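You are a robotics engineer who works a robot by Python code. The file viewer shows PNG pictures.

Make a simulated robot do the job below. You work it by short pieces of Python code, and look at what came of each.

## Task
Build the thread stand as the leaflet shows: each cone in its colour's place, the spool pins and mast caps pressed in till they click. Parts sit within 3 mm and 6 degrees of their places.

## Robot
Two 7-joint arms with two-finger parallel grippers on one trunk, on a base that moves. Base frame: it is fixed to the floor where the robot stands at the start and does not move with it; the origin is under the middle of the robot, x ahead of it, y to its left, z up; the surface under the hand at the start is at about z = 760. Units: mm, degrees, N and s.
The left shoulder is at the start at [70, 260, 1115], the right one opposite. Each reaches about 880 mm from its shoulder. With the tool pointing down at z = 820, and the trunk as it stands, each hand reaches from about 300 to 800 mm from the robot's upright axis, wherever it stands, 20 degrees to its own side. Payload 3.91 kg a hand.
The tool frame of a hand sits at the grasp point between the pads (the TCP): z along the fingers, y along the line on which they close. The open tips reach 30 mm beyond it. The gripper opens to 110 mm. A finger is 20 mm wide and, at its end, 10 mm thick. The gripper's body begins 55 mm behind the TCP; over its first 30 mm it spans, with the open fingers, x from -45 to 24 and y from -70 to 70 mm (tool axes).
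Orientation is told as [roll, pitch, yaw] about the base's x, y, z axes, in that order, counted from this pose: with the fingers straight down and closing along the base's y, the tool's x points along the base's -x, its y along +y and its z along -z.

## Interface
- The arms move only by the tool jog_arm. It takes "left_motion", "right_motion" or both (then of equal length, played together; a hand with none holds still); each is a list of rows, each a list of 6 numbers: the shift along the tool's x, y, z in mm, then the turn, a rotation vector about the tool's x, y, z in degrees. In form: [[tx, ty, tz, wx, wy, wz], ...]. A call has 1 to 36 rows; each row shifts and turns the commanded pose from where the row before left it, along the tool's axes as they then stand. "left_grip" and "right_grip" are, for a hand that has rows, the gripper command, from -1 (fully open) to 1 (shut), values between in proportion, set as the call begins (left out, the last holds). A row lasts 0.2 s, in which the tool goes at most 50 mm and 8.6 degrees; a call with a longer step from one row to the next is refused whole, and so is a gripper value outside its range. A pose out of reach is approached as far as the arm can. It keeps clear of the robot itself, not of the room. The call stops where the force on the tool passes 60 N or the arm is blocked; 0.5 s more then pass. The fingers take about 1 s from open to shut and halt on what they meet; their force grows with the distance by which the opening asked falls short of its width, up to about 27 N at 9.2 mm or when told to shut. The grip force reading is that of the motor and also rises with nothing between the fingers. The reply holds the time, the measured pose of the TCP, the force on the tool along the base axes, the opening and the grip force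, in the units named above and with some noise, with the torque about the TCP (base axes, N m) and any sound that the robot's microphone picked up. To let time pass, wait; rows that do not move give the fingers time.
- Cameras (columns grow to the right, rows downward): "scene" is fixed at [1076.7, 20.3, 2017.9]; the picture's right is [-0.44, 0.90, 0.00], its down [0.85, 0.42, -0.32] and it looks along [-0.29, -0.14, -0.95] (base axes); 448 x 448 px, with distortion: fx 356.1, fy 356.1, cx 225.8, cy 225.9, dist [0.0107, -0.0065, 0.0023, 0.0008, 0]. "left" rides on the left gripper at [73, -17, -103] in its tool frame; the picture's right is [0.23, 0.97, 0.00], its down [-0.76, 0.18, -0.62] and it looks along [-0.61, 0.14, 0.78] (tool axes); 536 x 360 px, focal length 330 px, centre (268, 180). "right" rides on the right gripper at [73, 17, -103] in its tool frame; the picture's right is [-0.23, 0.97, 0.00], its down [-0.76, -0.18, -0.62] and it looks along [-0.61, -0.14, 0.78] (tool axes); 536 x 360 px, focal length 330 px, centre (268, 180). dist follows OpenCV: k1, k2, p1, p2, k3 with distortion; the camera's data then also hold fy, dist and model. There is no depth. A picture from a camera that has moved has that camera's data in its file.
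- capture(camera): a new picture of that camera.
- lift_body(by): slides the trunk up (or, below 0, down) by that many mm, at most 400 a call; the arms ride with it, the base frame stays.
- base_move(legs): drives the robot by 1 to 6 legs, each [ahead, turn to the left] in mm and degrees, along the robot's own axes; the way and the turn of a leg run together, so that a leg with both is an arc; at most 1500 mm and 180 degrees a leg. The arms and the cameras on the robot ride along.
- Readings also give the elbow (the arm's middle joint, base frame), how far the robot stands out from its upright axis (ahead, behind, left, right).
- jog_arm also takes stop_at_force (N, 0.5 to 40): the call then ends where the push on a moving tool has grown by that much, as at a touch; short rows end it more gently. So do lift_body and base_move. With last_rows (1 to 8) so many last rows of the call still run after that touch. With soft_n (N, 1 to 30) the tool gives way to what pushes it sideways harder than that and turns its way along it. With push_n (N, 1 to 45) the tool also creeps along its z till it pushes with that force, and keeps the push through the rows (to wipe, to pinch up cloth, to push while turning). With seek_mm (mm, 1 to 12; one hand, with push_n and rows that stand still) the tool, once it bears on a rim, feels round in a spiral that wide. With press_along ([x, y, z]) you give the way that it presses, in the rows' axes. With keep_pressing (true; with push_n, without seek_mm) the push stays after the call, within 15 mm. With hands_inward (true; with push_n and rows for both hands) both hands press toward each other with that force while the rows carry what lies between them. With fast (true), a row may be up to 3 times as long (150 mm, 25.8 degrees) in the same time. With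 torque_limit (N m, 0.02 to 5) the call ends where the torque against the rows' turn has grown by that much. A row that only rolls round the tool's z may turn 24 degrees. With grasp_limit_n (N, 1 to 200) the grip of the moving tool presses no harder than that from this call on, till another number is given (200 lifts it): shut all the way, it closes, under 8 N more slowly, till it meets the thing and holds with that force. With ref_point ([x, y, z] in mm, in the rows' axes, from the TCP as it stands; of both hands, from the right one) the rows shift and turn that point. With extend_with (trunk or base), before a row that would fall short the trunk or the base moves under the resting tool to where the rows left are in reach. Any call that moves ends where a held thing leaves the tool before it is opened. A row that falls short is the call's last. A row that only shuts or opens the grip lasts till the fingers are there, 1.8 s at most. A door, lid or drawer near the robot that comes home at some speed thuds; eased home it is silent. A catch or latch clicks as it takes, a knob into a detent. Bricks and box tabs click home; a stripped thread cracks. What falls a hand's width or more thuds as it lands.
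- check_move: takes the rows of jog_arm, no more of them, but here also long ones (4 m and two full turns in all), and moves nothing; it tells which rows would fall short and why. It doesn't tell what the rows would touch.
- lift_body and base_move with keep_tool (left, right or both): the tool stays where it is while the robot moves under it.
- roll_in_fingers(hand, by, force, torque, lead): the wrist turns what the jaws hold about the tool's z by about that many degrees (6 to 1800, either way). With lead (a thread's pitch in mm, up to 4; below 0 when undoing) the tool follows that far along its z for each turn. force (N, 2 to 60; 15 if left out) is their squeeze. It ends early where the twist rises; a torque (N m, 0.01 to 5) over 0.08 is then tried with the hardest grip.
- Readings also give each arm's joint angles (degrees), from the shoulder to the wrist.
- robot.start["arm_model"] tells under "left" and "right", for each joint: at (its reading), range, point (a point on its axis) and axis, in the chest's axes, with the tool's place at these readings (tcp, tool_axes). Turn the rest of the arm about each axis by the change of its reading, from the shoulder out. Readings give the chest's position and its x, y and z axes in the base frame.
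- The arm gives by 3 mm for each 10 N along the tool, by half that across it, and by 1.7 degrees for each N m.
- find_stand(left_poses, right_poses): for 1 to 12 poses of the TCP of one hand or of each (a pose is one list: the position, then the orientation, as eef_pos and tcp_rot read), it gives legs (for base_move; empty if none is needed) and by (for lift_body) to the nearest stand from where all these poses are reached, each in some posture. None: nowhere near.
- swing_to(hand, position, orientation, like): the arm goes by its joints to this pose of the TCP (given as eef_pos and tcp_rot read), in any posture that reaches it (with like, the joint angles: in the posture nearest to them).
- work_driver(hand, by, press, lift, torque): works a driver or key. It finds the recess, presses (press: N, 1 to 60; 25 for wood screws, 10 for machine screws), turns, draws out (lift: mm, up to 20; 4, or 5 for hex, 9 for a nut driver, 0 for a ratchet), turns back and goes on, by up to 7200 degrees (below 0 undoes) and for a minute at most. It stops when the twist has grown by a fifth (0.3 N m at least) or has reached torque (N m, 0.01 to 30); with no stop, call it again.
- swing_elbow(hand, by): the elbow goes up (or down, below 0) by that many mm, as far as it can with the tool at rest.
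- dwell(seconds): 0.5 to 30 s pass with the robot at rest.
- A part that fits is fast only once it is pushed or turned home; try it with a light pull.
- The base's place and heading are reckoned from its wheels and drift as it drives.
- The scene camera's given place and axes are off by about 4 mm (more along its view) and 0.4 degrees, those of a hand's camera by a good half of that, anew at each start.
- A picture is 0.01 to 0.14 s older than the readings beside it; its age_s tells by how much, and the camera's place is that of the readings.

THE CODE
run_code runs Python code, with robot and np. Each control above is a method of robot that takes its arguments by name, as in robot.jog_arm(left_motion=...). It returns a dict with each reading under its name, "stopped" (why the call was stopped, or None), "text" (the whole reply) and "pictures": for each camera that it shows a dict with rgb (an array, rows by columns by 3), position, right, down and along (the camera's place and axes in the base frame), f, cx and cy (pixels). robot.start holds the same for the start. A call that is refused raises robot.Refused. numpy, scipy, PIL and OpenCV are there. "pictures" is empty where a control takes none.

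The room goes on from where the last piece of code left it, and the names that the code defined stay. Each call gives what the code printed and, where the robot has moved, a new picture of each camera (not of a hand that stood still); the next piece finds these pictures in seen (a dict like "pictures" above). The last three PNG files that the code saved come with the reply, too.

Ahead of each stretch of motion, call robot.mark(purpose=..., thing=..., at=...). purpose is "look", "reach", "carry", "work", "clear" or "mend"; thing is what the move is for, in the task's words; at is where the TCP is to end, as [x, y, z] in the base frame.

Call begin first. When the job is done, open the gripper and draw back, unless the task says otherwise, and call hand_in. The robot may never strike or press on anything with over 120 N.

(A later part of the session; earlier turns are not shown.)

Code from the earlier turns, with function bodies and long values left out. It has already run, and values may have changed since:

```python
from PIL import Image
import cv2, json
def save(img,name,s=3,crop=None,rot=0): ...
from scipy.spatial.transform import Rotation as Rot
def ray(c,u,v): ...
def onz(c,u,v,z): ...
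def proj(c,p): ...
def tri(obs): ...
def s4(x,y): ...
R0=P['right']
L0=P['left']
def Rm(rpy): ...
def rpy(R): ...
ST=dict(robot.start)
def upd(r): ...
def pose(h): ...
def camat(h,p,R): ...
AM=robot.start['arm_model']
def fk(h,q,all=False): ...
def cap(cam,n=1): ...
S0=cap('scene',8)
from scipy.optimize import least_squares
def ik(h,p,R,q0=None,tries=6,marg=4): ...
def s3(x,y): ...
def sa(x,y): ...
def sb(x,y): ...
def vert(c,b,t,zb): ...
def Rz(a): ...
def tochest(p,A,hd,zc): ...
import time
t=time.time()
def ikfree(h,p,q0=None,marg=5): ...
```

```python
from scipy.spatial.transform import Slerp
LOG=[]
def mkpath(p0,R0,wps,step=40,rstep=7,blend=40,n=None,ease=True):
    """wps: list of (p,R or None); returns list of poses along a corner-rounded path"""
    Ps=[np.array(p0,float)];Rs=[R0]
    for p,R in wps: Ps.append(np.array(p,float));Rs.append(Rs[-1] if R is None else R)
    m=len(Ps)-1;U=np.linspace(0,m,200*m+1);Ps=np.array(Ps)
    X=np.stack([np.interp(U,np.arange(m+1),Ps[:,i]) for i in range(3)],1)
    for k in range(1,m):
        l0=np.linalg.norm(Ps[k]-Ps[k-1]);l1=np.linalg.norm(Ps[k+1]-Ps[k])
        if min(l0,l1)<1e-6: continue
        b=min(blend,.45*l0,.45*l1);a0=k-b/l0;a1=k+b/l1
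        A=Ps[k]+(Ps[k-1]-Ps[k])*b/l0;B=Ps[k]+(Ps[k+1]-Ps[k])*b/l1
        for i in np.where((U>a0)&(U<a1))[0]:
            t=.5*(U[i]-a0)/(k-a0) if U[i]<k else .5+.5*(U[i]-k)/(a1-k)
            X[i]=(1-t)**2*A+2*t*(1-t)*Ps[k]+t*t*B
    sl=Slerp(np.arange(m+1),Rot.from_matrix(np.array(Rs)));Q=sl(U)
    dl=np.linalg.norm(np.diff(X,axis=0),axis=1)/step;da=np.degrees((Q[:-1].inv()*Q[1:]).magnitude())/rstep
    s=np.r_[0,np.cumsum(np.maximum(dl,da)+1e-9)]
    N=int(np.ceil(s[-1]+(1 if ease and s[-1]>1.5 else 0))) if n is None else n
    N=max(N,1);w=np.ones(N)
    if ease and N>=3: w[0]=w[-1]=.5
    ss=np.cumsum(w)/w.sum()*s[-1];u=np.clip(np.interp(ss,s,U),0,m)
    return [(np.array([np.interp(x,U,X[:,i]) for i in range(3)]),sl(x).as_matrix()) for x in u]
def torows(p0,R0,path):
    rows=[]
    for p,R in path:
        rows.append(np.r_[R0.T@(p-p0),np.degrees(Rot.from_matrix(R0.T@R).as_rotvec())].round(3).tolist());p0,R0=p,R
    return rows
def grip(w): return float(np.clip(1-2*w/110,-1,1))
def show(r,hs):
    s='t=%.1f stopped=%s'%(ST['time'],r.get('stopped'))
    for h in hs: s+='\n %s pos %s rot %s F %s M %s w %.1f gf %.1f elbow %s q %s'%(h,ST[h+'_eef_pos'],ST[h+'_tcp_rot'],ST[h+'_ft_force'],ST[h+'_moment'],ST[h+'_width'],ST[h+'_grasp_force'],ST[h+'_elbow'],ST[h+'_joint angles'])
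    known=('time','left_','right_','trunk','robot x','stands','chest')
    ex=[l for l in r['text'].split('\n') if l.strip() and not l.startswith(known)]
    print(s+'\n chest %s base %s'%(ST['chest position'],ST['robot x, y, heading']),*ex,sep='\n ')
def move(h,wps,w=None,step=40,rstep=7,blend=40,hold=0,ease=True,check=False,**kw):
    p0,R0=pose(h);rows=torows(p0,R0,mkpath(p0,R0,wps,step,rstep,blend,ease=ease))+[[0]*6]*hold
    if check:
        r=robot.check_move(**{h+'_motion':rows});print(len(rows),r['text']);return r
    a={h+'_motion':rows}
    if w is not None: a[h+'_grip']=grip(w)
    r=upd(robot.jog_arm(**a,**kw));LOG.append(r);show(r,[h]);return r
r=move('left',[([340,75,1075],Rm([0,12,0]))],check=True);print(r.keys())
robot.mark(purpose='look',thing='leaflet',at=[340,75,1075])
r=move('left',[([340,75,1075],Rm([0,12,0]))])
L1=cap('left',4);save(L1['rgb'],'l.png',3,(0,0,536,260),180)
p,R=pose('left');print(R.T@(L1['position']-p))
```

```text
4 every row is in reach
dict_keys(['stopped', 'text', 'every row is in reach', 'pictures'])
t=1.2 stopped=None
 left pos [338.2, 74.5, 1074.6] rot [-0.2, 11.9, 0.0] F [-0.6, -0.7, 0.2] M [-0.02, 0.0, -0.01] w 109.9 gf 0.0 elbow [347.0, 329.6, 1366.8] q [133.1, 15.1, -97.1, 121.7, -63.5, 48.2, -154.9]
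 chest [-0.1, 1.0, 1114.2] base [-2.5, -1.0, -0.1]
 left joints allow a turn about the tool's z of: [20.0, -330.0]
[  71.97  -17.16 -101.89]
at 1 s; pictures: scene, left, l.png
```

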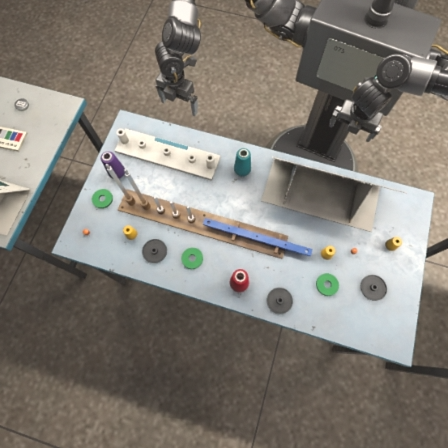

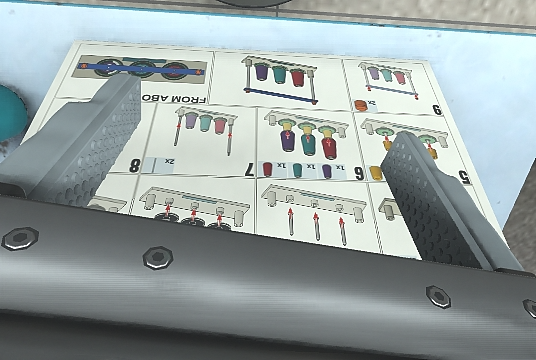

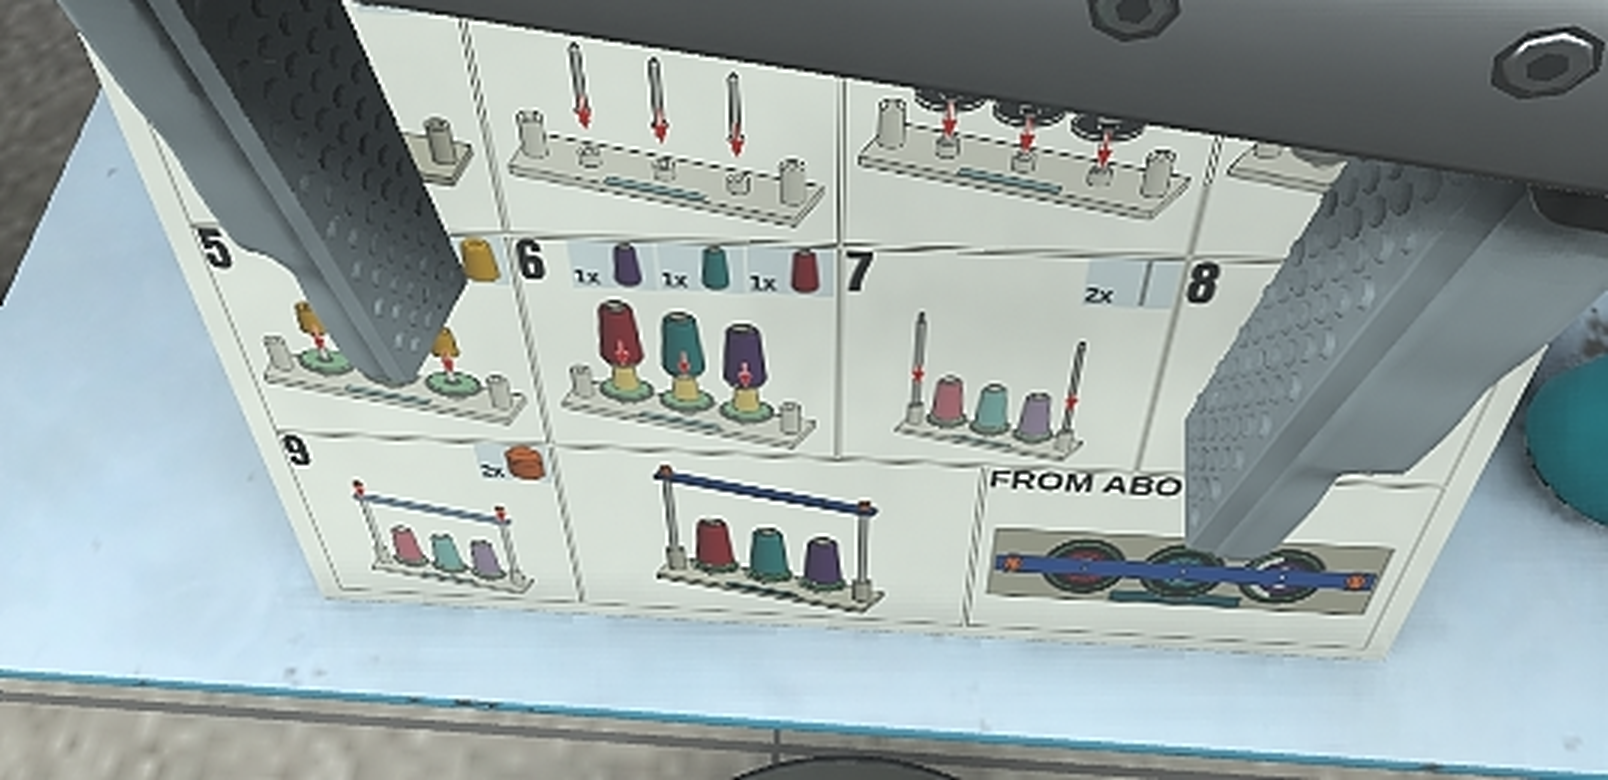

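```python
def l3(x,y): return 535.5-(x+.5)/3+0, 259.5-(y+.5)/3
print(onz(L1,*l3(328,596),762),onz(L1,*l3(1384,660),762),onz(L1,*l3(0,676),760),onz(L1,*l3(1600,775),760))
def l0(x,y): return 535.5-(x+.5)/3, 239.5-(y+.5)/3
a=tri([(L0,*l0(634,484)),(L1,*l3(842,244))]);print(a)
b=tri([(L0,*l0(308,464)),(L1,*l3(506,232))]);print(b)
B0=onz(L1,*l3(328,596),762);B1=onz(L1,*l3(1384,660),762);n=np.cross(B1-B0,a[0]-B0);n/=np.linalg.norm(n)
for uv in [l0(700,114),l0(1300,148),l0(100,95)]:
    o,d=ray(L0,*uv);print('top',o+d*((B0-o)@n)/(d@n))
# fast FK + damped IK with null-space family
def _rot(a,t):
    c,s=np.cos(t),np.sin(t);x,y,z=a
    K=np.array([[0,-z,y],[z,0,-x],[-y,x,0]]);return np.eye(3)+s*K+(1-c)*K@K
AX={h:np.array([np.array(a)/np.linalg.norm(a) for a in AM[h]['axis']]) for h in AM};PT={h:np.array(AM[h]['point']) for h in AM}
def fkj(h,q):
    R=np.eye(3);t=np.zeros(3);pts=[];ax=[];dq=np.radians(np.array(q)-AM[h]['at'])
    for i in range(7):
        p=PT[h][i];pts.append(R@p+t);ax.append(R@AX[h][i]);Ri=_rot(AX[h][i],dq[i]);t=t+R@(p-Ri@p);R=R@Ri
    return R@np.array(AM[h]['tcp'])+t,R@np.array(AM[h]['tool_axes']).T,np.array(pts),np.array(ax)
def ikd(h,p,R,q,it=60,marg=2):
    rg=np.array(AM[h]['range']);lo=rg[:,0]+marg;hi=rg[:,1]-marg;q=np.clip(np.array(q,float),lo,hi)
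    for k in range(it):
        a,B,pts,ax=fkj(h,q);e=np.r_[p-a,200*Rot.from_matrix(R@B.T).as_rotvec()]
        if np.linalg.norm(e)<.3: break
        J=np.r_[np.cross(ax,a-pts).T,200*ax.T];free=np.ones(7,bool)
        for _ in range(3):
            Jf=J*free;d=np.degrees(Jf.T@np.linalg.solve(Jf@Jf.T+100*np.eye(6),e))
            bad=free&(((q<=lo+1e-6)&(d<0))|((q>=hi-1e-6)&(d>0)))
            if not bad.any():break
            free&=~bad
        q=np.clip(q+d*min(1,25/np.abs(d).max()),lo,hi)
    return np.linalg.norm(e),q,pts
def family(h,p,R,A,hd,zc,n=25):
    pc=tochest(p,A,hd,zc);Rc=Rz(-hd)@R;rs=np.random.RandomState(1);out=[];rg=np.array(AM[h]['range']);eb=1e9
    for i in range(n):
        e,q,pts=ikd(h,pc,Rc,rs.uniform(rg[:,0],rg[:,1]));eb=min(eb,e)
        if e<1: out.append((q,(Rz(hd)@pts.T).T+[A[0],A[1],zc]))
    return sorted(out,key=lambda o:-o[1][3][2]),eb
def rep(h,name,p,R,A,hd,zc):
    f,e=family(h,p,R,A,hd,zc)
    print(h,name,tochest(p,A,hd,zc).round(),len(f),'err %.0f'%e,*([f[0][0].round(),'elb',f[0][1][3].round(),'..',f[-1][1][3].round()] if f else []))
A=(205,-290);hd=-32;zc=1200
for n_,p,y in [('p1',(542,-619,850),0),('p2',(527,-515,850),0),('p3',(511,-413,850),0),('disc3',(665,393,795),60),('disc2',(853,117,795),30),('disc1',(892,-362,795),10),('y3',(486,401,805),70),('y1',(874,-473,805),10),('pin1',(745,-418,860),10),('barpl',(527,-515,1090),0),('disc3hi',(600,300,1100),60)]:
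    rep('left',n_,p,Rm([0,0,y]),A,hd,zc)
for n_,p,y in [('p1',(542,-619,850),0),('p3',(511,-413,850),0),('felt1',(802,-645,792),0),('pin3',(726,-300,860),0),('mast',(766,-537,1030),0),('teal',(444,-222,850),0)]:
    rep('right',n_,p,Rm([0,0,y]),A,hd,zc)
```

```text
[293.39 281.78 762.  ] [ 362.44 -138.17  762.  ] [234.66 403.69 760.  ] [ 339.42 -213.99  760.  ]
(array([416.15,  86.14, 926.65]), [np.float64(1.0), np.float64(1.0)])
(array([396.8 , 182.98, 933.91]), [np.float64(0.9), np.float64(0.9)])
top [ 476.6    73.9  1032.86]
top [ 500.95  -77.17 1031.98]
top [ 448.88  233.1  1030.06]
code9:31: RuntimeWarning: divide by zero encountered in scalar divide
  q=np.clip(q+d*min(1,25/np.abs(d).max()),lo,hi)
left p1 [ 460. -100. -350.] 3 err 0 [  99.  -21. -125.   78.  -54.   16. -136.] elb [ 608. -423. 1238.] .. [ 631. -406. 1152.]
left p2 [ 392.  -20. -350.] 3 err 0 [ 111.  -18. -136.  107.  -35.    6. -118.] elb [ 616. -402. 1304.] .. [ 689. -352. 1160.]
left p3 [ 325.   58. -350.] 2 err 0 [ 106.   -8. -131.  128.  -46.  -11. -113.] elb [ 671. -362. 1281.] .. [ 717. -315. 1164.]
left disc3 [  28.  823. -405.] 19 err 0 [  40.  102. -121.   69.  -11.   31.  170.] elb [ 561.  237. 1232.] .. [521. 140. 936.]
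left disc2 [ 334.  689. -405.] 10 err 0 [-57. 113.  -7.  85. -24.  17. 170.] elb [ 706.  116. 1253.] .. [ 632.  179. 1099.]
left disc1 [ 621.  303. -405.] 10 err 0 [  96.   18. -145.   69.  -40.   22. -170.] elb [ 766. -213. 1210.] .. [ 623. -222.  914.]
left y3 [-128.  735. -395.] 11 err 0 [  57.  120. -145.   84.   -6.   21.  166.] elb [ 448.  264. 1271.] .. [ 591.  223. 1187.]
left y1 [ 664.  199. -395.] 10 err 0 [  92.    3. -145.   51.  -43.   32. -166.] elb [ 726. -305. 1187.] .. [ 630. -284.  954.]
left pin1 [ 526.  178. -340.] 1 err 0 [  86.   24. -100.   94.  -79.   -4. -158.] elb [ 771. -190. 1173.] .. [ 771. -190. 1173.]
left barpl [ 392.  -20. -110.] 2 err 0 [ 150.  -13. -134.  113.  -16.   36. -111.] elb [ 514. -303. 1505.] .. [ 527. -301. 1501.]
left disc3hi [  22.  710. -100.] 12 err 0 [ 160.   38.   67.  106.   43.   37. -170.] elb [ 611.   65. 1467.] .. [ 687.   74. 1374.]
right p1 [ 460. -100. -350.] 4 err 0 [ 102.    7. -128.  107.  -52.    1.  154.] elb [ 430. -767. 1261.] .. [ 403. -803. 1154.]
right p3 [ 325.   58. -350.] 0 err 12
right felt1 [ 694.   15. -408.] 0 err 32
right pin3 [ 447.  268. -340.] 0 err 84
right mast [ 607.   88. -170.] 0 err 35
right teal [ 167.  184. -350.] 0 err 53
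at 1 s; pictures: none, as the robot has not moved
```

```python
robot.mark(purpose='reach',thing='spool pin',at=[514,-790,1100])
r=upd(robot.lift_body(by=85));show(r,[])
x0,y0,h0=ST['robot x, y, heading'];d=np.array([190-x0,-215-y0]);a=np.degrees(np.arctan2(d[1],d[0]))
r=upd(robot.base_move(legs=[[0,a-h0],[float(np.linalg.norm(d)),0],[0,-14-a]]));show(r,['left','right'])
```

```text
t=2.9 stopped=None
 chest [1.2, -0.7, 1201.0] base [-2.5, -1.0, -0.1]
t=9.4 stopped=None
 left pos [543.7, -225.2, 1159.6] rot [-0.1, 12.0, -14.0] F [-0.6, 0.3, 0.7] M [0.03, 0.01, 0.01] w 109.9 gf 0.0 elbow [610.0, 19.2, 1452.4] q [133.3, 15.1, -97.6, 121.7, -63.1, 48.3, -154.9]
 right pos [520.1, -791.1, 1099.8] rot [0.0, 0.0, -13.9] F [0.5, 0.7, -0.2] M [0.03, -0.04, 0.0] w 110.1 gf 0.0 elbow [280.4, -767.8, 1439.0] q [-25.0, 136.5, 14.2, 107.0, -58.3, 33.5, 133.3]
 chest [196.5, -216.8, 1199.5] base [198.1, -215.1, -14.1]
at 9 s; pictures: scene, right, left
```

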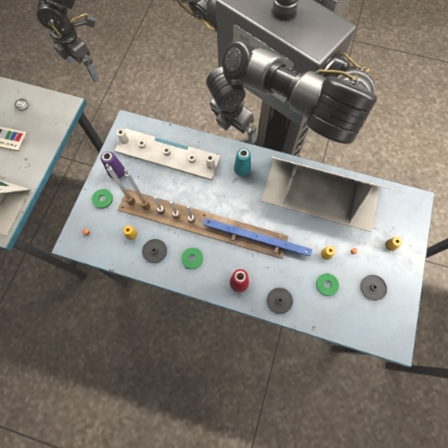

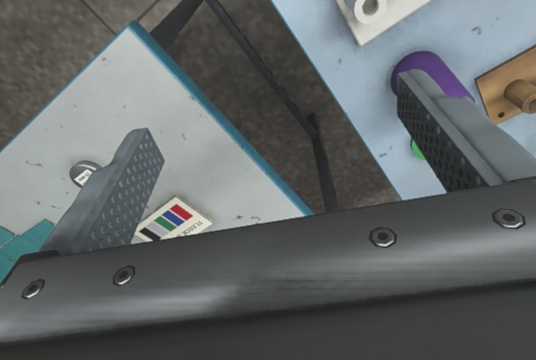

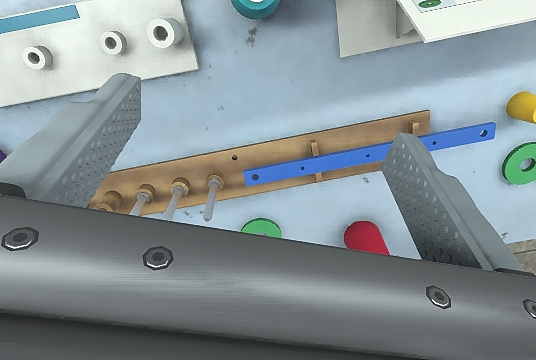

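```python
L2=cap('left',4);S1=cap('scene',4)
def zoom(c,u,v,name,half=40,s=10,marks=None,hv=None):
    hv=hv or half;u0=int(max(0,round(u-half)));v0=int(max(0,round(v-hv)))
    img=c['rgb'][v0:v0+2*hv,u0:u0+2*half]
    im=cv2.resize(img,None,fx=s,fy=s,interpolation=cv2.INTER_CUBIC).copy()
    st=10 if half<=80 else 20
    for x in range((u0//st+1)*st,u0+img.shape[1],st):
        X=int((x-u0+.5)*s);cv2.line(im,(X,0),(X,8),(255,0,0),1);cv2.putText(im,str(x),(X-12,22),0,.42,(255,0,0),1)
    for y in range((v0//st+1)*st,v0+img.shape[0],st):
        Y=int((y-v0+.5)*s);cv2.line(im,(0,Y),(8,Y),(255,0,0),1);cv2.putText(im,str(y),(10,Y+4),0,.42,(255,0,0),1)
    for m in (marks or []):
        m=np.atleast_2d(m);col=(255,0,255)
        for x,y in m: cv2.circle(im,(int(round((x-u0+.5)*s)),int(round((y-v0+.5)*s))),1 if len(m)>3 else 3,col,-1)
    Image.fromarray(im).save(name);print(name,'origin',u0,v0,'scale',s)
zoom(L2,160,190,'a.png',80,9,hv=45);zoom(L2,110,45,'b.png',100,7,hv=45);zoom(L2,380,150,'c.png',150,5,hv=55)
```

```text
a.png origin 80 145 scale 9
b.png origin 10 0 scale 7
c.png origin 230 95 scale 5
at 9 s; pictures: a.png, b.png, c.png
```

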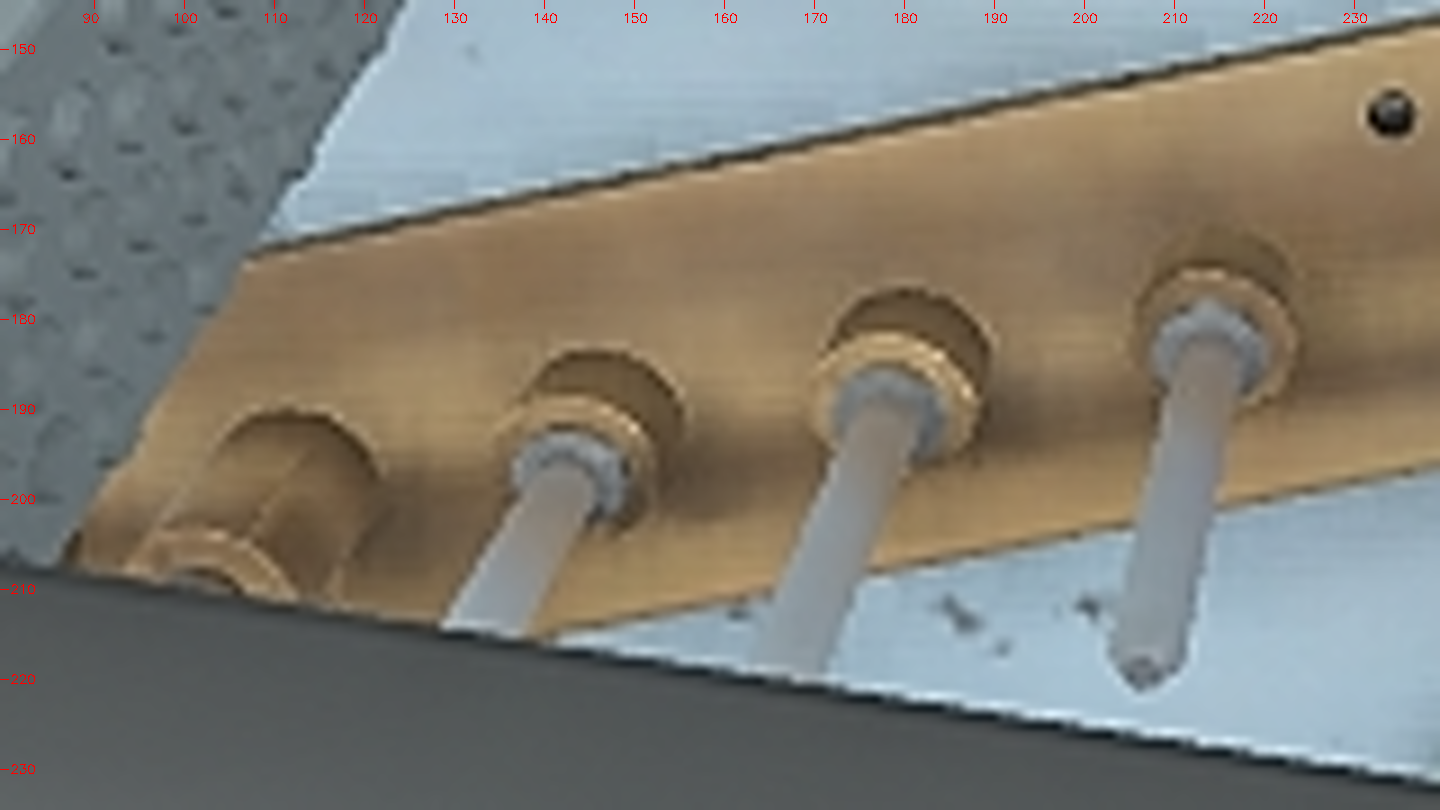

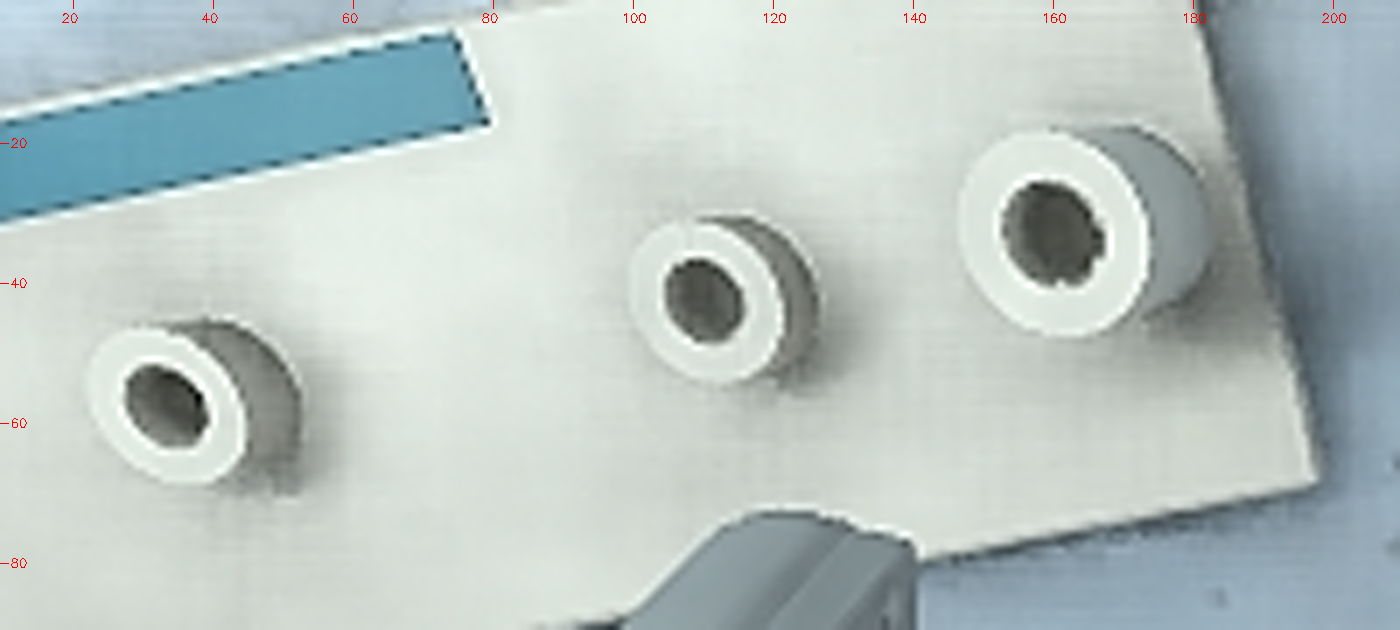

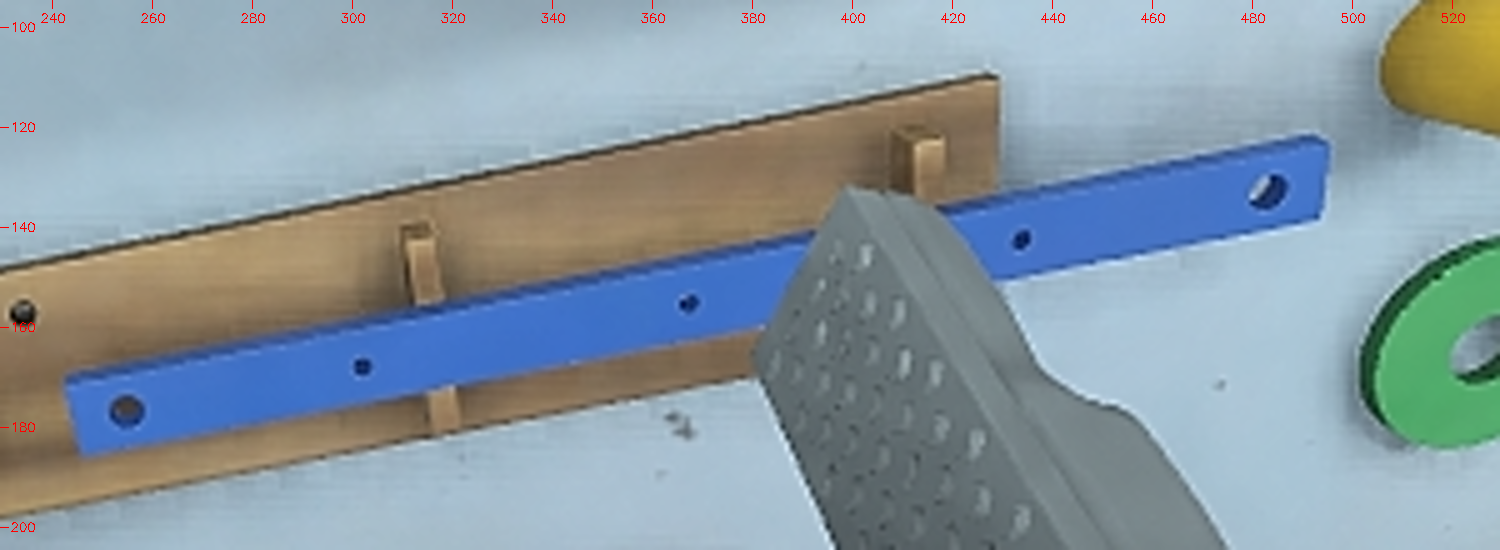

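```python
def move2(wl,wr,gl=None,gr=None,step=40,rstep=7,blend=40,check=False,**kw):
    pl,Rl=pose('left');pr,Rr=pose('right')
    n=max(len(mkpath(pl,Rl,wl,step,rstep,blend)),len(mkpath(pr,Rr,wr,step,rstep,blend)))
    a=dict(left_motion=torows(pl,Rl,mkpath(pl,Rl,wl,step,rstep,blend,n=n)),right_motion=torows(pr,Rr,mkpath(pr,Rr,wr,step,rstep,blend,n=n)))
    if check:
        r=robot.check_move(**a);print(n,r['text']);return r
    if gl is not None:a['left_grip']=grip(gl)
    if gr is not None:a['right_grip']=grip(gr)
    r=upd(robot.jog_arm(**a,**kw));LOG.append(r);show(r,['left','right']);return r
print('pin3 top',tri([(L2,206.3,218.5),(S0,*sa(905,695))]),'collar',tri([(L2,213.8,183.5),(S0,*sa(928,782))]))
print('p3',tri([(L2,110,42.3),(S0,*sa(934,300))]),tri([(L2,110,42.3),(R0,344.3,72.3)]))
print('p2',tri([(L2,33.3,57.4),(S0,*sa(731,241))]),tri([(L2,33.3,57.4),(R0,248.5,107)]))
print('sL',tri([(L2,159.7,32.8),(S0,*sa(1080,300))]),tri([(L2,159.7,32.8),(R0,442,57.7)]))
wl=[([640,170,1150],Rm([0,0,15]))];wr=[([600,-390,1020],Rm([0,0,-81]))]
r=move2(wl,wr,check=True)
r=move('right',[([600,-390,1020],Rm([0,0,-81])),([726,-300,930],None),([726,-300,860],None),([726,-300,920],None),([542,-619,930],None),([542,-619,870],None),([527,-515,930],None),([511,-413,930],None),([511,-413,870],None)],check=True,step=150,rstep=30)
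```

```text
pin3 top (array([ 731.42, -295.67,  907.54]), [np.float64(1.5), np.float64(1.5)]) collar (array([ 732.56, -295.49,  805.38]), [np.float64(2.0), np.float64(2.0)])
p3 (array([ 521.06, -402.93,  823.69]), [np.float64(1.0), np.float64(1.0)]) (array([ 520.34, -415.12,  789.36]), [np.float64(3.6), np.float64(3.6)])
p2 (array([ 536.17, -503.64,  822.71]), [np.float64(0.7), np.float64(0.7)]) (array([ 537.03, -521.58,  786.28]), [np.float64(3.9), np.float64(3.9)])
sL (array([ 509.7 , -329.76,  862.92]), [np.float64(1.8), np.float64(1.8)]) (array([ 508.47, -337.61,  831.92]), [np.float64(3.2), np.float64(3.2)])
12 left hand would fall short: row 8, 9, 10, 11, 12 (row 8: joint 5, 7 at its end (1 is at the shoulder); short by 18.0 mm and 1.0 degrees; another posture of the arm reaches the last pose; with extend_with the robot looks for a place from which the rows are in reach)
right hand would fall short: row 4, 5, 6, 7, 8, 9, 10, 11, 12 (row 4: joint 7 at its end (1 is at the shoulder); short by 16.0 mm and 2.0 degrees; another posture of the arm reaches the last pose; with extend_with the robot looks for a place from which the rows are in reach)
11 right hand would fall short: row 2, 3, 4, 5, 6, 7, 8, 9, 10, 11 (row 2: joint 7 at its end (1 is at the shoulder); short by 87.0 mm and 14.0 degrees; another posture of the arm reaches the last pose; with extend_with the robot looks for a place from which the rows are in reach)
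at 9 s; pictures: scene
```

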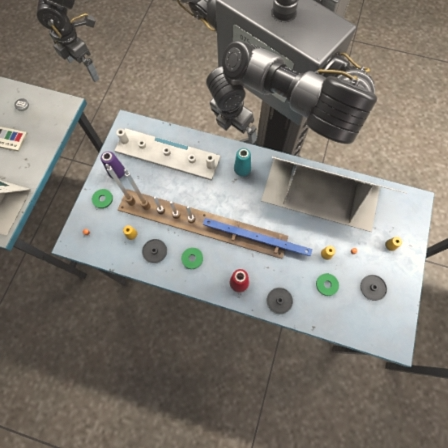

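```python
def basepose():
    x,y,hd=ST['robot x, y, heading'];return (x,y),hd,ST['chest position'][2]
def fam2(h,p,R,A=None,hd=None,zc=None,n=40):
    A0,h0,z0=basepose();A=A or A0;hd=h0 if hd is None else hd;zc=zc or z0
    old=AM[h]['range'][6];AM[h]['range'][6]=[-400,400]
    f,e=family(h,p,R,A,hd,zc,n);AM[h]['range'][6]=old
    print(h,p,tochest(p,A,hd,zc).round(),'err %.0f'%e);last=[]
    for q,pts in f:
        q=q.copy();q[6]=(q[6]+180)%360-180
        if any(np.abs(q-l).max()<20 for l in last):continue
        last.append(q);print('    ',q.round(),'elbow',pts[3].round())
import warnings;warnings.filterwarnings('ignore')
for p in [(726,-300,865),(745,-418,865),(511,-413,880),(542,-619,880),(802,-645,792)]: fam2('right',p,Rm([0,0,0]))
fam2('left',(640,170,1150),Rm([0,0,0]))
```

```text
right (726, -300, 865) [ 533.   46. -334.] err 0
     [ 108.  -21. -145.   76.  -31.   28. -180.] elbow [ 568. -421. 1283.]
     [ 107.  -20. -143.   76.  -34.   28.  178.] elbow [ 569. -427. 1279.]
     [  94.  -12. -116.   69.  -66.   14.  158.] elbow [ 582. -471. 1214.]
right (745, -418, 865) [ 580.  -64. -334.] err 0
     [ 106.   -7. -145.   78.  -36.   26.  166.] elbow [ 572. -514. 1281.]
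     [  93.    2. -113.   71.  -69.   10.  146.] elbow [ 574. -563. 1208.]
right (511, -413, 880) [ 352. -116. -320.] err 0
     [ 118.   -5. -145.  132.  -29.   -9. -167.] elbow [ 548. -520. 1352.]
     [ 105.    8. -124.  132.  -56.   -9. -167.] elbow [ 555. -600. 1280.]
     [  90.   14. -104.  132.  -80.   -9. -167.] elbow [ 549. -638. 1193.]
right (542, -619, 880) [ 432. -308. -320.] err 0
     [115. -18. 145. 122.  39.  -1. 164.] elbow [ 559. -473. 1329.]
     [ 114.   36. -143.  122.  -48.   -2.  152.] elbow [ 442. -760. 1305.]
     [ 102.   45. -121.  122.  -66.   -4.  150.] elbow [ 419. -793. 1243.]
     [ 88.  48. -99. 121. -82.  -7. 148.] elbow [ 406. -805. 1184.]
right (802, -645, 792) [ 690. -270. -408.] err 0
     [  85.    4. -145.   31.  -48.   41.  122.] elbow [ 563. -587. 1138.]
     [  84.   -3.  145.   31.   48.   41. -151.] elbow [ 566. -576. 1138.]
     [ 71.  -5.  23.   4.  57. -62. -71.] elbow [ 564. -553. 1106.]
     [  77.    3.  145.   10.   58.   48. -138.] elbow [ 545. -610. 1093.]
     [  77.   -2. -145.    9.  -58.   48.  108.] elbow [ 561. -545. 1091.]
     [ 58.   6.   1.  30. -49. -87.  29.] elbow [ 517. -604. 1025.]
     [ 56.  -4.  -2.  34.  45. -90. -55.] elbow [ 529. -541. 1015.]
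     [ 51.  -1.  -3.  43.  23. -95. -35.] elbow [ 509. -554.  987.]
     [ 51.   2.   4.  44. -22. -95.   3.] elbow [ 503. -576.  987.]
left (640, 170, 1150) [335. 481. -50.] err 0
     [162.   2. 131. 126.  15.  40. 156.] elbow [ 468.   26. 1553.]
     [  1. 145. -10. 126. -47.  38. 150.] elbow [ 407.  229. 1507.]
     [  2. 132.   5. 125. -67.  37. 148.] elbow [ 421.  285. 1456.]
at 9 s; pictures: none, as the robot has not moved
```

```python
def vrot(a,t):
    x,y,z=a;K=np.array([[0,-z,y],[z,0,-x],[-y,x,0]]);return np.eye(3)+np.sin(t)[:,None,None]*K+(1-np.cos(t))[:,None,None]*(K@K)
def sample(h,N,seed=0):
    rs=np.random.RandomState(seed);rg=np.array(AM[h]['range']);at=np.array(AM[h]['at'])
    q=np.zeros((N,7));q[:,:4]=rs.uniform(rg[:4,0],rg[:4,1],(N,4))
    R=np.tile(np.eye(3),(N,1,1));t=np.zeros((N,3))
    def step(i):
        nonlocal R,t
        Ri=vrot(AX[h][i],np.radians(q[:,i]-at[i]));p=PT[h][i];t=t+np.einsum('nij,nj->ni',R,p-Ri@p);R=R@Ri
    for i in range(4): step(i)
    el=R@PT[h][3]+t
    zl=R[:,2,:];a5,a6=AX[h][4],AX[h][5]
    d=np.degrees(np.arctan2(-(zl@a6),zl@np.cross(a5,a6)));q[:,4]=(at[4]+d+90)%180-90;step(4)
    zl=-R[:,2,:];tz=np.array(AM[h]['tool_axes'][2]);d=np.degrees(np.arctan2(zl@np.cross(a6,tz),zl@tz));q[:,5]=(at[5]+d+180)%360-180;step(5)
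    p=R@np.array(AM[h]['tcp'])+t;tx=R@np.array(AM[h]['tool_axes'][0]);yaw=np.degrees(np.arctan2(-tx[:,1],-tx[:,0]))
    yaw0=yaw+(0-at[6])*(1 if h=='left' else -1)
    mg=np.minimum(q[:,:6]-rg[:6,0],rg[:6,1]-q[:,:6]).min(1)
    ok=(mg>0)&(q[:,5]>-45)&(q[:,3]>15)&(p[:,2]<50)&(p[:,2]>-560)
    return p[ok],q[ok],el[ok],mg[ok],yaw0[ok]%360
SM={h:[np.concatenate(x) for x in zip(*[sample(h,600000,s) for s in range(5)])] for h in ['left','right']}
p,q,el,mg,y0=SM['left'];print(len(p))
for z in [-480,-400,-300,-200,-100]:
    print('z',z,'  y:',' '.join('%9d'%y for y in range(-100,901,100)))
    mz=np.abs(p[:,2]-z)<25
    for x in range(700,-201,-100):
        s=[]
        for y in range(-100,901,100):
            m=mz&(np.abs(p[:,0]-x)<25)&(np.abs(p[:,1]-y)<25)&(el[:,2]>-20)
            a=m&(q[:,2]<-60);b=m&(np.abs(q[:,2])<60)&(q[:,1]>60)
            s.append(('A%2d'%mg[a].max() if a.any() else '  .')+(' B%2d'%mg[b].max() if b.any() else '   .')+'  ')
        print('%9d   '%x,' '.join(s))
```

```text
699937
z -480   y:      -100         0       100       200       300       400       500       600       700       800       900
      700      .   .     .   .     .   .     .   .     .   .     .   .     .   .     .   .     .   .     .   .     .   .  
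      600      .   .     .   .     .   .     .   .     .   .     .   .     .   .     .   .     .   .     .   .     .   .  
      500      .   .   A 3   .     .   .   A 5   .   A 3   .   A 5   .     .   .     .   .     .   .     .   .     .   .  
      400      .   .   A 6   .   A 6   .     .   .   A 5   .   A 5   .   A 9   .   A 6   .     .   .     .   .     .   .  
      300      .   .     .   .     .   .     .   .     .   .     .   .   A 5   .   A 4 B 3     . B 1     .   .     .   .  
      200      .   .     .   .     .   .     .   .     .   .     .   .   A23 B24   A42 B43   A55 B55   A50 B21     .   .  
      100      .   .     .   .     .   .     .   .     .   .     .   .   A23 B22   A39 B38   A53 B38   A55 B45     .   .  
        0      .   .     .   .     .   .     .   .     .   .     .   .   A23 B11   A41 B16   A54 B11   A46 B 5     .   .  
     -100      .   .     .   .     .   .     .   .     .   .     .   .     .   .   A37   .   A39   .     .   .     .   .  
     -200      .   .     .   .     .   .     .   .     .   .     .   .     .   .   A 1   .     .   .     .   .     .   .  
z -400   y:      -100         0       100       200       300       400       500       600       700       800       900
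      700      .   .     .   .     .   .     .   .     .   .     .   .     .   .     .   .     .   .     .   .     .   .  
      600      .   .   A12   .   A24   .   A24   .   A22   .   A24   .   A22   .     .   .     .   .     .   .     .   .  
      500    A 6   .   A20   .   A25   .   A24   .   A24   .   A24   .   A25   .   A22   .   A 9   .     .   .     .   .  
      400    A 5   .   A20   .   A23   .   A21   .   A23   .   A24 B 1   A24 B 7   A24 B10   A22 B 5     .   .     .   .  
      300    A 1   .   A12   .   A17   .   A10   .   A 7   .   A15 B 3   A23 B22   A29 B38   A29 B42   A23 B16     .   .  
      200      .   .   A 1   .   A 2   .     .   .     .   .   A 3 B 1   A18 B18   A35 B33   A47 B49   A51 B51     . B 3  
      100      .   .     .   .     .   .     .   .     .   .     .   .   A14 B12   A30 B27   A41 B19   A49 B27   A49 B47  
        0      .   .     .   .     .   .     .   .     .   .     .   .   A15 B 4   A31   .   A45   .   A50   .   A41   .  
     -100      .   .     .   .     .   .     .   .     .   .     .   .   A20 B14   A33 B 9   A38 B13   A37 B13     .   .  
     -200      .   .     .   .     .   .     .   .     .   .     .   .     .   .   A16 B16   A11   .   A13   .     .   .  
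z -300   y:      -100         0       100       200       300       400       500       600       700       800       900
      700      .   .     .   .   A13   .   A18   .   A15   .   A14   .     .   .     .   .     .   .     .   .     .   .  
      600      .   .   A17   .   A22   .   A19   .   A20   .   A20   .   A17 B 0   A15   .     .   .     .   .     .   .  
      500    A 9   .   A20   .   A24   .   A23   .   A21   .   A19 B 7   A16 B12   A17 B14   A15 B 9     .   .     .   .  
      400    A 9   .   A20   .   A24   .   A19   .   A19 B 5   A17 B15   A15 B24   A13 B31   A13 B30   A14 B11     .   .  
      300    A 5   .   A15   .   A10   .   A 1   .   A 0 B 1   A 6 B 7   A 9 B22   A13 B34   A10 B38   A12 B38     . B 9  
      200      .   .   A 3   .     .   .     .   .     .   .     .   .   A 8 B 9   A26 B26   A36 B35   A40 B41   A20 B42  
      100      .   .     .   .     .   .     .   .     .   .     .   .   A 3   .   A21   .   A29   .   A38   .   A46 B39  
        0      .   .     .   .     .   .     .   .     .   .     .   .   A 4   .   A22   .   A32   .   A38   .   A41 B 9  
     -100      .   .     .   .     .   .     .   .     .   .     .   .   A11 B12   A26 B22   A31 B21   A28 B18   A21   .  
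     -200      .   .     .   .     .   .     .   .     .   .     .   .     .   .   A 7 B 7   A13 B 8   A21   .     .   .  
z -200   y:      -100         0       100       200       300       400       500       600       700       800       900
      700      .   .     .   .   A 7   .   A13   .   A12   .   A 5   .     .   .     .   .     .   .     .   .     .   .  
      600    A 0   .   A16   .   A20   .   A21   .   A16   .   A14 B 4   A 9 B 6   A 9 B 5     .   .     .   .     .   .  
      500    A 9   .   A20   .   A23   .   A22   .   A19 B 7   A14 B15   A 9 B17   A 8 B20   A 7 B18     . B 2     .   .  
      400    A11   .   A23   .   A23   .   A16   .   A14 B11   A13 B20   A 6 B24   A 1 B26   A 2 B27   A 9 B25     .   .  
      300    A 7   .   A17   .   A 6   .     .   .     .   .   A 1 B 2     . B15     . B27   A 7 B28   A18 B31     . B28  
      200    A 0   .   A 6   .     .   .     .   .     .   .     .   .     . B 4   A17 B21   A25 B27   A25 B31   A35 B37  
      100      .   .     .   .     .   .     .   .     .   .     .   .     .   .   A15   .   A20   .   A27   .   A40 B32  
        0      .   .     .   .     .   .     .   .     .   .     .   .     .   .   A17   .   A24   .   A29 B15   A39 B 9  
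     -100      .   .     .   .     .   .     .   .     .   .     .   .   A 6 B 7   A19 B19   A21 B18   A25 B11   A33   .  
     -200      .   .     .   .     .   .     .   .     .   .     .   .     .   .   A 3 B 1   A11   .   A19   .   A13   .  
z -100   y:      -100         0       100       200       300       400       500       600       700       800       900
      700      .   .     .   .     .   .   A 5   .   A 0   .     .   .     .   .     .   .     .   .     .   .     .   .  
      600      .   .   A14   .   A19   .   A17   .   A14   .   A 8 B 3   A 6 B 3     . B 4     . B 4     .   .     .   .  
      500    A10   .   A22   .   A23   .   A21   .   A16 B 8   A11 B12   A 4 B15   A 0 B15   A 4 B12     . B12     .   .  
      400    A12   .   A26   .   A25   .   A19   .   A13 B11   A 9 B15   A 3 B19     . B18     . B21   A13 B19     .   .  
      300    A12   .   A21   .   A 8   .     .   .     .   .   A 2 B 6     . B19     . B19   A 1 B21   A16 B24   A24 B28  
      200    A 9   .   A11   .     .   .     .   .     .   .     .   .     . B 6     . B16   A 4 B18   A14 B24   A32 B31  
      100    A 3   .   A 4   .     .   .     .   .     .   .     .   .     .   .   A 4 B 8   A 9 B12   A21 B14   A33 B26  
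        0      .   .   A 3   .     .   .     .   .     .   .     .   .   A 0   .   A11   .   A15   .   A21 B 3   A33   .  
     -100      .   .     .   .     .   .     .   .     .   .     .   .   A 0 B 5   A 9 B 1   A13 B 6   A19   .   A32   .  
     -200      .   .     .   .     .   .     .   .     .   .     .   .     .   .   A 1   .   A 6   .   A19   .   A17   .
at 9 s; pictures: none, as the robot has not moved
```

```python
def toworld(pc,A=None,hd=None,zc=None):
    A0,h0,z0=basepose();A=A or A0;hd=h0 if hd is None else hd;zc=zc or z0
    return (Rz(hd)@np.atleast_2d(pc).T).T+[A[0],A[1],zc]
def simswing(h,q1):
    q0=np.array(ST[h+'_joint angles'])
    for t in np.linspace(0,1,9):
        a,B,pts,_=fkj(h,q0+(np.array(q1)-q0)*t);print('%.2f'%t,'tcp',toworld(a)[0].round(),'z',(Rz(basepose()[1])@B[:,2]),'wrist',toworld(pts[5])[0].round(),'elbow',toworld(pts[3])[0].round())
for tgt in [(590,-410,1040),(590,-410,1100)]:
    A_,h_,z_=basepose()
    e,q,pts=ikd('right',tochest(tgt,A_,h_,z_),Rz(-h_)@Rm([0,0,-81]),[140,10,-125,110,-45,20,-110]);print(e,q.round())
    simswing('right',q)
wl=[([690,-150,1100],Rm([0,0,55])),([770,40,1000],Rm([0,0,130]))]
r=move('left',wl,check=True,rstep=8)
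```

```text
0.0029943595379782503 [ 132.    9. -125.  120.  -46.   23.  -95.]
0.00 tcp [ 520. -790. 1102.] z [ 0. -0. -1.] wrist [ 520. -790. 1292.] elbow [ 282. -767. 1440.]
0.12 tcp [ 455. -836. 1079.] z [ 0.18  0.16 -0.97] wrist [ 420. -866. 1263.] elbow [ 170. -813. 1386.]
0.25 tcp [ 445. -813. 1018.] z [ 0.33  0.37 -0.87] wrist [ 382. -883. 1183.] elbow [ 120. -844. 1288.]
0.38 tcp [ 493. -732.  973.] z [ 0.38  0.59 -0.71] wrist [ 420. -845. 1108.] elbow [ 146. -859. 1189.]
0.50 tcp [ 556. -616.  972.] z [ 0.29  0.76 -0.58] wrist [ 501. -761. 1082.] elbow [ 234. -856. 1131.]
0.62 tcp [ 592. -495. 1001.] z [ 0.09  0.82 -0.56] wrist [ 574. -651. 1107.] elbow [ 349. -829. 1139.]
0.75 tcp [ 591. -404. 1023.] z [-0.09  0.71 -0.7 ] wrist [ 607. -539. 1156.] elbow [ 447. -775. 1212.]
0.88 tcp [ 580. -373. 1027.] z [-0.13  0.42 -0.9 ] wrist [ 604. -453. 1198.] elbow [ 495. -692. 1324.]
1.00 tcp [ 590. -410. 1040.] z [ 0.  0. -1.] wrist [ 590. -410. 1230.] elbow [ 481. -586. 1437.]
0.001377650375958674 [ 138.   10. -123.  118.  -48.   32.  -97.]
0.00 tcp [ 520. -790. 1102.] z [ 0. -0. -1.] wrist [ 520. -790. 1292.] elbow [ 282. -767. 1440.]
0.12 tcp [ 457. -834. 1087.] z [ 0.19  0.17 -0.97] wrist [ 420. -866. 1271.] elbow [ 168. -812. 1389.]
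0.25 tcp [ 449. -812. 1035.] z [ 0.35  0.39 -0.85] wrist [ 382. -885. 1197.] elbow [ 117. -842. 1292.]
0.38 tcp [ 498. -735. 1000.] z [ 0.4   0.61 -0.68] wrist [ 422. -852. 1129.] elbow [ 144. -859. 1195.]
0.50 tcp [ 562. -624. 1008.] z [ 0.3   0.79 -0.54] wrist [ 505. -774. 1110.] elbow [ 233. -858. 1142.]
0.62 tcp [ 597. -506. 1044.] z [ 0.09  0.84 -0.53] wrist [ 580. -666. 1145.] elbow [ 346. -833. 1159.]
0.75 tcp [ 596. -416. 1072.] z [-0.09  0.72 -0.69] wrist [ 613. -553. 1203.] elbow [ 438. -780. 1240.]
0.88 tcp [ 585. -381. 1082.] z [-0.13  0.42 -0.9 ] wrist [ 609. -462. 1252.] elbow [ 475. -696. 1358.]
1.00 tcp [ 590. -410. 1100.] z [ 0.  0. -1.] wrist [ 590. -410. 1290.] elbow [ 447. -588. 1471.]
20 every row is in reach
at 9 s; pictures: scene
```

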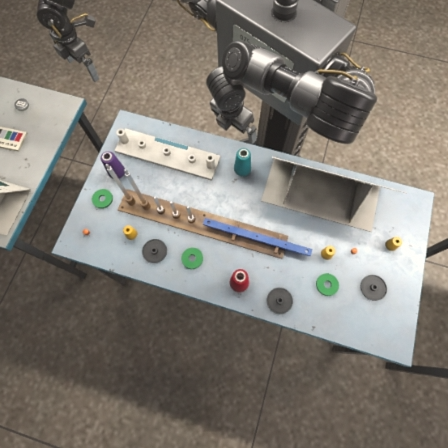

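```python
robot.mark(purpose='reach',thing='spool disc',at=[770,40,1000])
r=move('left',wl,rstep=8)
L3=cap('left',3)
robot.mark(purpose='reach',thing='spool pin',at=[590,-410,1050])
r=upd(robot.swing_to(hand='right',position=[590,-410,1050],orientation=[0,0,-81],like=[132,9,-125,120,-46,23,-95]));show(r,['right'])
R1=cap('right',4)
```

```text
t=14.1 stopped=None
 left pos [769.1, 40.6, 1000.8] rot [-0.2, 0.2, 130.0] F [0.1, -0.4, 0.0] M [-0.01, 0.02, 0.0] w 109.9 gf 0.1 elbow [625.7, 222.5, 1320.1] q [120.6, 49.1, -125.3, 107.9, -73.2, 14.8, -71.0]
 chest [197.7, -216.0, 1200.4] base [198.1, -215.1, -14.1]
 left joints allow a turn about the tool's z of: [100.0, -240.0]
t=19.7 stopped=None
 right pos [590.8, -410.1, 1049.4] rot [-0.2, -0.2, -81.0] F [0.7, -0.3, 0.5] M [-0.02, -0.03, -0.02] w 110.1 gf 0.2 elbow [476.8, -589.4, 1436.6] q [131.3, 9.4, -122.6, 119.9, -49.4, 24.1, -95.8]
 chest [198.0, -215.6, 1200.0] base [198.1, -215.1, -14.1]
at 20 s; pictures: scene, right, left
```

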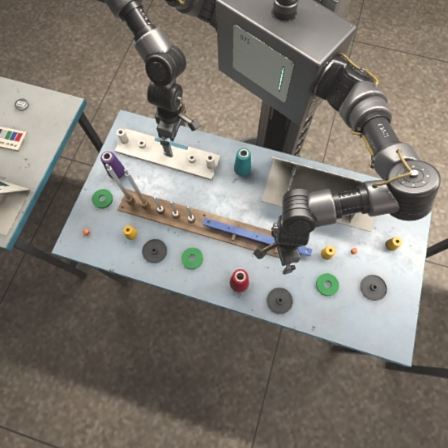

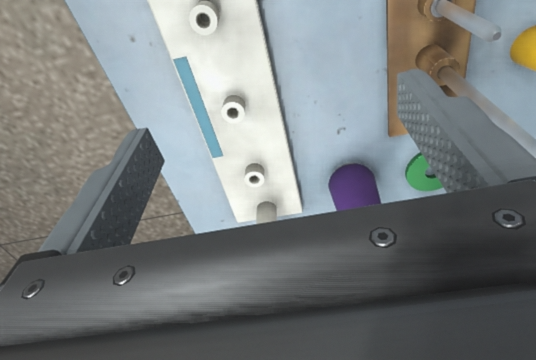

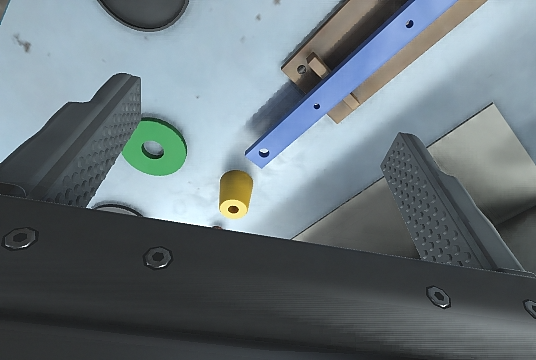

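```python
from scipy.ndimage import map_coordinates,gaussian_filter,gaussian_filter1d
def circ(C,r,n=72,a0=0,a1=360):
    t=np.radians(np.linspace(a0,a1,n,endpoint=False));return np.array(C,float)+r*np.stack([np.cos(t),np.sin(t),0*t],1)
def edges(c,C,r,sp=3,pol=0,n=72,thr=4,ch=None,arc=(0,360)):
    img=c['rgb'].astype(float);X=proj(c,circ(C,r,n,*arc));X2=proj(c,circ(C,r,n,arc[0]+.1,arc[1]+.1));cen=proj(c,C)
    T=X2-X;N=np.stack([T[:,1],-T[:,0]],1);N/=np.linalg.norm(N,axis=1)[:,None];N*=np.sign(((X-cen)*N).sum(1))[:,None]
    s=np.arange(-sp-1,sp+1.01,.25);out=[]
    for x,nn in zip(X,N):
        if not(3<x[0]<img.shape[1]-4 and 3<x[1]<img.shape[0]-4):continue
        pp=x+s[:,None]*nn;pr=np.stack([map_coordinates(img[...,k],[pp[:,1],pp[:,0]],order=1,mode='nearest') for k in range(3)],1)
        if ch is not None: g=gaussian_filter1d(pr@np.array(ch,float),2.5,order=1)*4;g=g*pol if pol else np.abs(g)
        elif pol: g=pol*gaussian_filter1d(pr.mean(1),2.5,order=1)*4
        else: g=np.linalg.norm(gaussian_filter1d(pr,2.5,axis=0,order=1),axis=1)*4/1.7
        i=4+np.argmax(g[4:-4])
        if g[i]<thr or i==4 or i==len(g)-5:continue
        d=(g[i-1]-g[i+1])/(2*(g[i-1]-2*g[i]+g[i+1])-1e-9);out.append(x+(s[i]+.25*d)*nn)
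    return np.array(out).reshape(-1,2)
def back(c,E,z):
    d=c['along']+((E[:,0]-c['cx'])/c['f'])[:,None]*c['right']+((E[:,1]-c['cy'])/c['f'])[:,None]*c['down']
    return c['position']+d*((z-c['position'][2])/d[:,2])[:,None]
def fitc(c,C,r,sp=3,pol=0,fixr=False,it=3,**kw):
    C=np.array(C,float)
    for k in range(it):
        E=edges(c,C,r,sp if k==0 else max(1.5,sp/2),pol,**kw);W=back(c,E,C[2])[:,:2]
        f=lambda x:np.linalg.norm(W-x[:2],axis=1)-(r if fixr else x[2])
        s=least_squares(f,np.r_[C[:2],r],loss='cauchy',f_scale=.25);C[:2]=s.x[:2]
        if not fixr:r=s.x[2]
    res=f(s.x);return dict(C=C,r=r,uv=proj(c,C),n=len(E),mad=np.median(np.abs(res)),E=E)
def pf(n,f): print(n,f['C'],'r %.2f n %d mad %.2f'%(f['r'],f['n'],f['mad']),f['uv'])
OB={}
for cn,c,uvs in [('R1',R1,{'p3':(203.5,19),'p2':(232.5,111.5),'p1':(254,178.5)}),('L2',L2,{'p3':(110,42.3),'p2':(33.3,57.4)}),('R0',R0,{'p3':(344.3,72.3),'p2':(248.5,107),'p1':(164,138)})]:
    for k,uv in uvs.items():
        f=fitc(c,onz(c,*uv,795),6,3,pol=1);pf(cn+k+' hole',f);OB[cn,k]=f['uv']
        g=fitc(c,f['C'],13,2,pol=-1);pf('     outer',g)
for k in ['p3','p2']: print(k,tri([(R1,*OB['R1',k]),(L2,*OB['L2',k])]))
zoom(R1,470,50,'a.png',60,9,hv=50)
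```

```text
R1p3 hole [ 524.06 -412.28  795.  ] r 6.99 n 72 mad 0.08 [202.73  20.19]
     outer [ 524.3  -412.04  795.  ] r 14.00 n 72 mad 0.08 [202.91  19.91]
R1p2 hole [ 539.34 -515.86  795.  ] r 6.84 n 72 mad 0.11 [232.32 112.64]
     outer [ 539.7  -515.64  795.  ] r 14.05 n 64 mad 0.16 [232.6  112.46]
R1p1 hole [ 554.91 -619.32  795.  ] r 6.84 n 72 mad 0.14 [253.85 179.17]
     outer [ 555.01 -619.15  795.  ] r 13.90 n 72 mad 0.11 [253.91 179.07]
L2p3 hole [ 523.22 -415.11  795.  ] r 7.30 n 72 mad 0.08 [110.11  42.58]
     outer [ 523.4  -414.77  795.  ] r 14.12 n 72 mad 0.14 [110.4   42.71]
L2p2 hole [ 539.38 -519.79  795.  ] r 7.39 n 72 mad 0.13 [33.23 57.67]
     outer [ 539.44 -519.62  795.  ] r 14.10 n 72 mad 0.09 [33.37 57.71]
R0p3 hole [ 515.82 -413.91  795.  ] r 7.14 n 72 mad 0.08 [344.65  73.3 ]
     outer [ 515.68 -414.13  795.  ] r 14.04 n 72 mad 0.07 [344.42  73.22]
R0p2 hole [ 530.97 -518.3   795.  ] r 7.10 n 72 mad 0.11 [248.12 108.39]
     outer [ 530.74 -518.2   795.  ] r 14.00 n 72 mad 0.09 [248.16 108.18]
R0p1 hole [ 545.9  -622.57  795.  ] r 7.00 n 72 mad 0.12 [163.8  138.87]
     outer [ 545.67 -621.95  795.  ] r 13.73 n 60 mad 0.13 [164.22 138.59]
p3 (array([ 523.77, -412.96,  797.38]), [np.float64(1.4), np.float64(1.4)])
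p2 (array([ 539.41, -515.4 ,  799.33]), [np.float64(1.6), np.float64(1.6)])
a.png origin 410 0 scale 9
at 20 s; pictures: a.png
```

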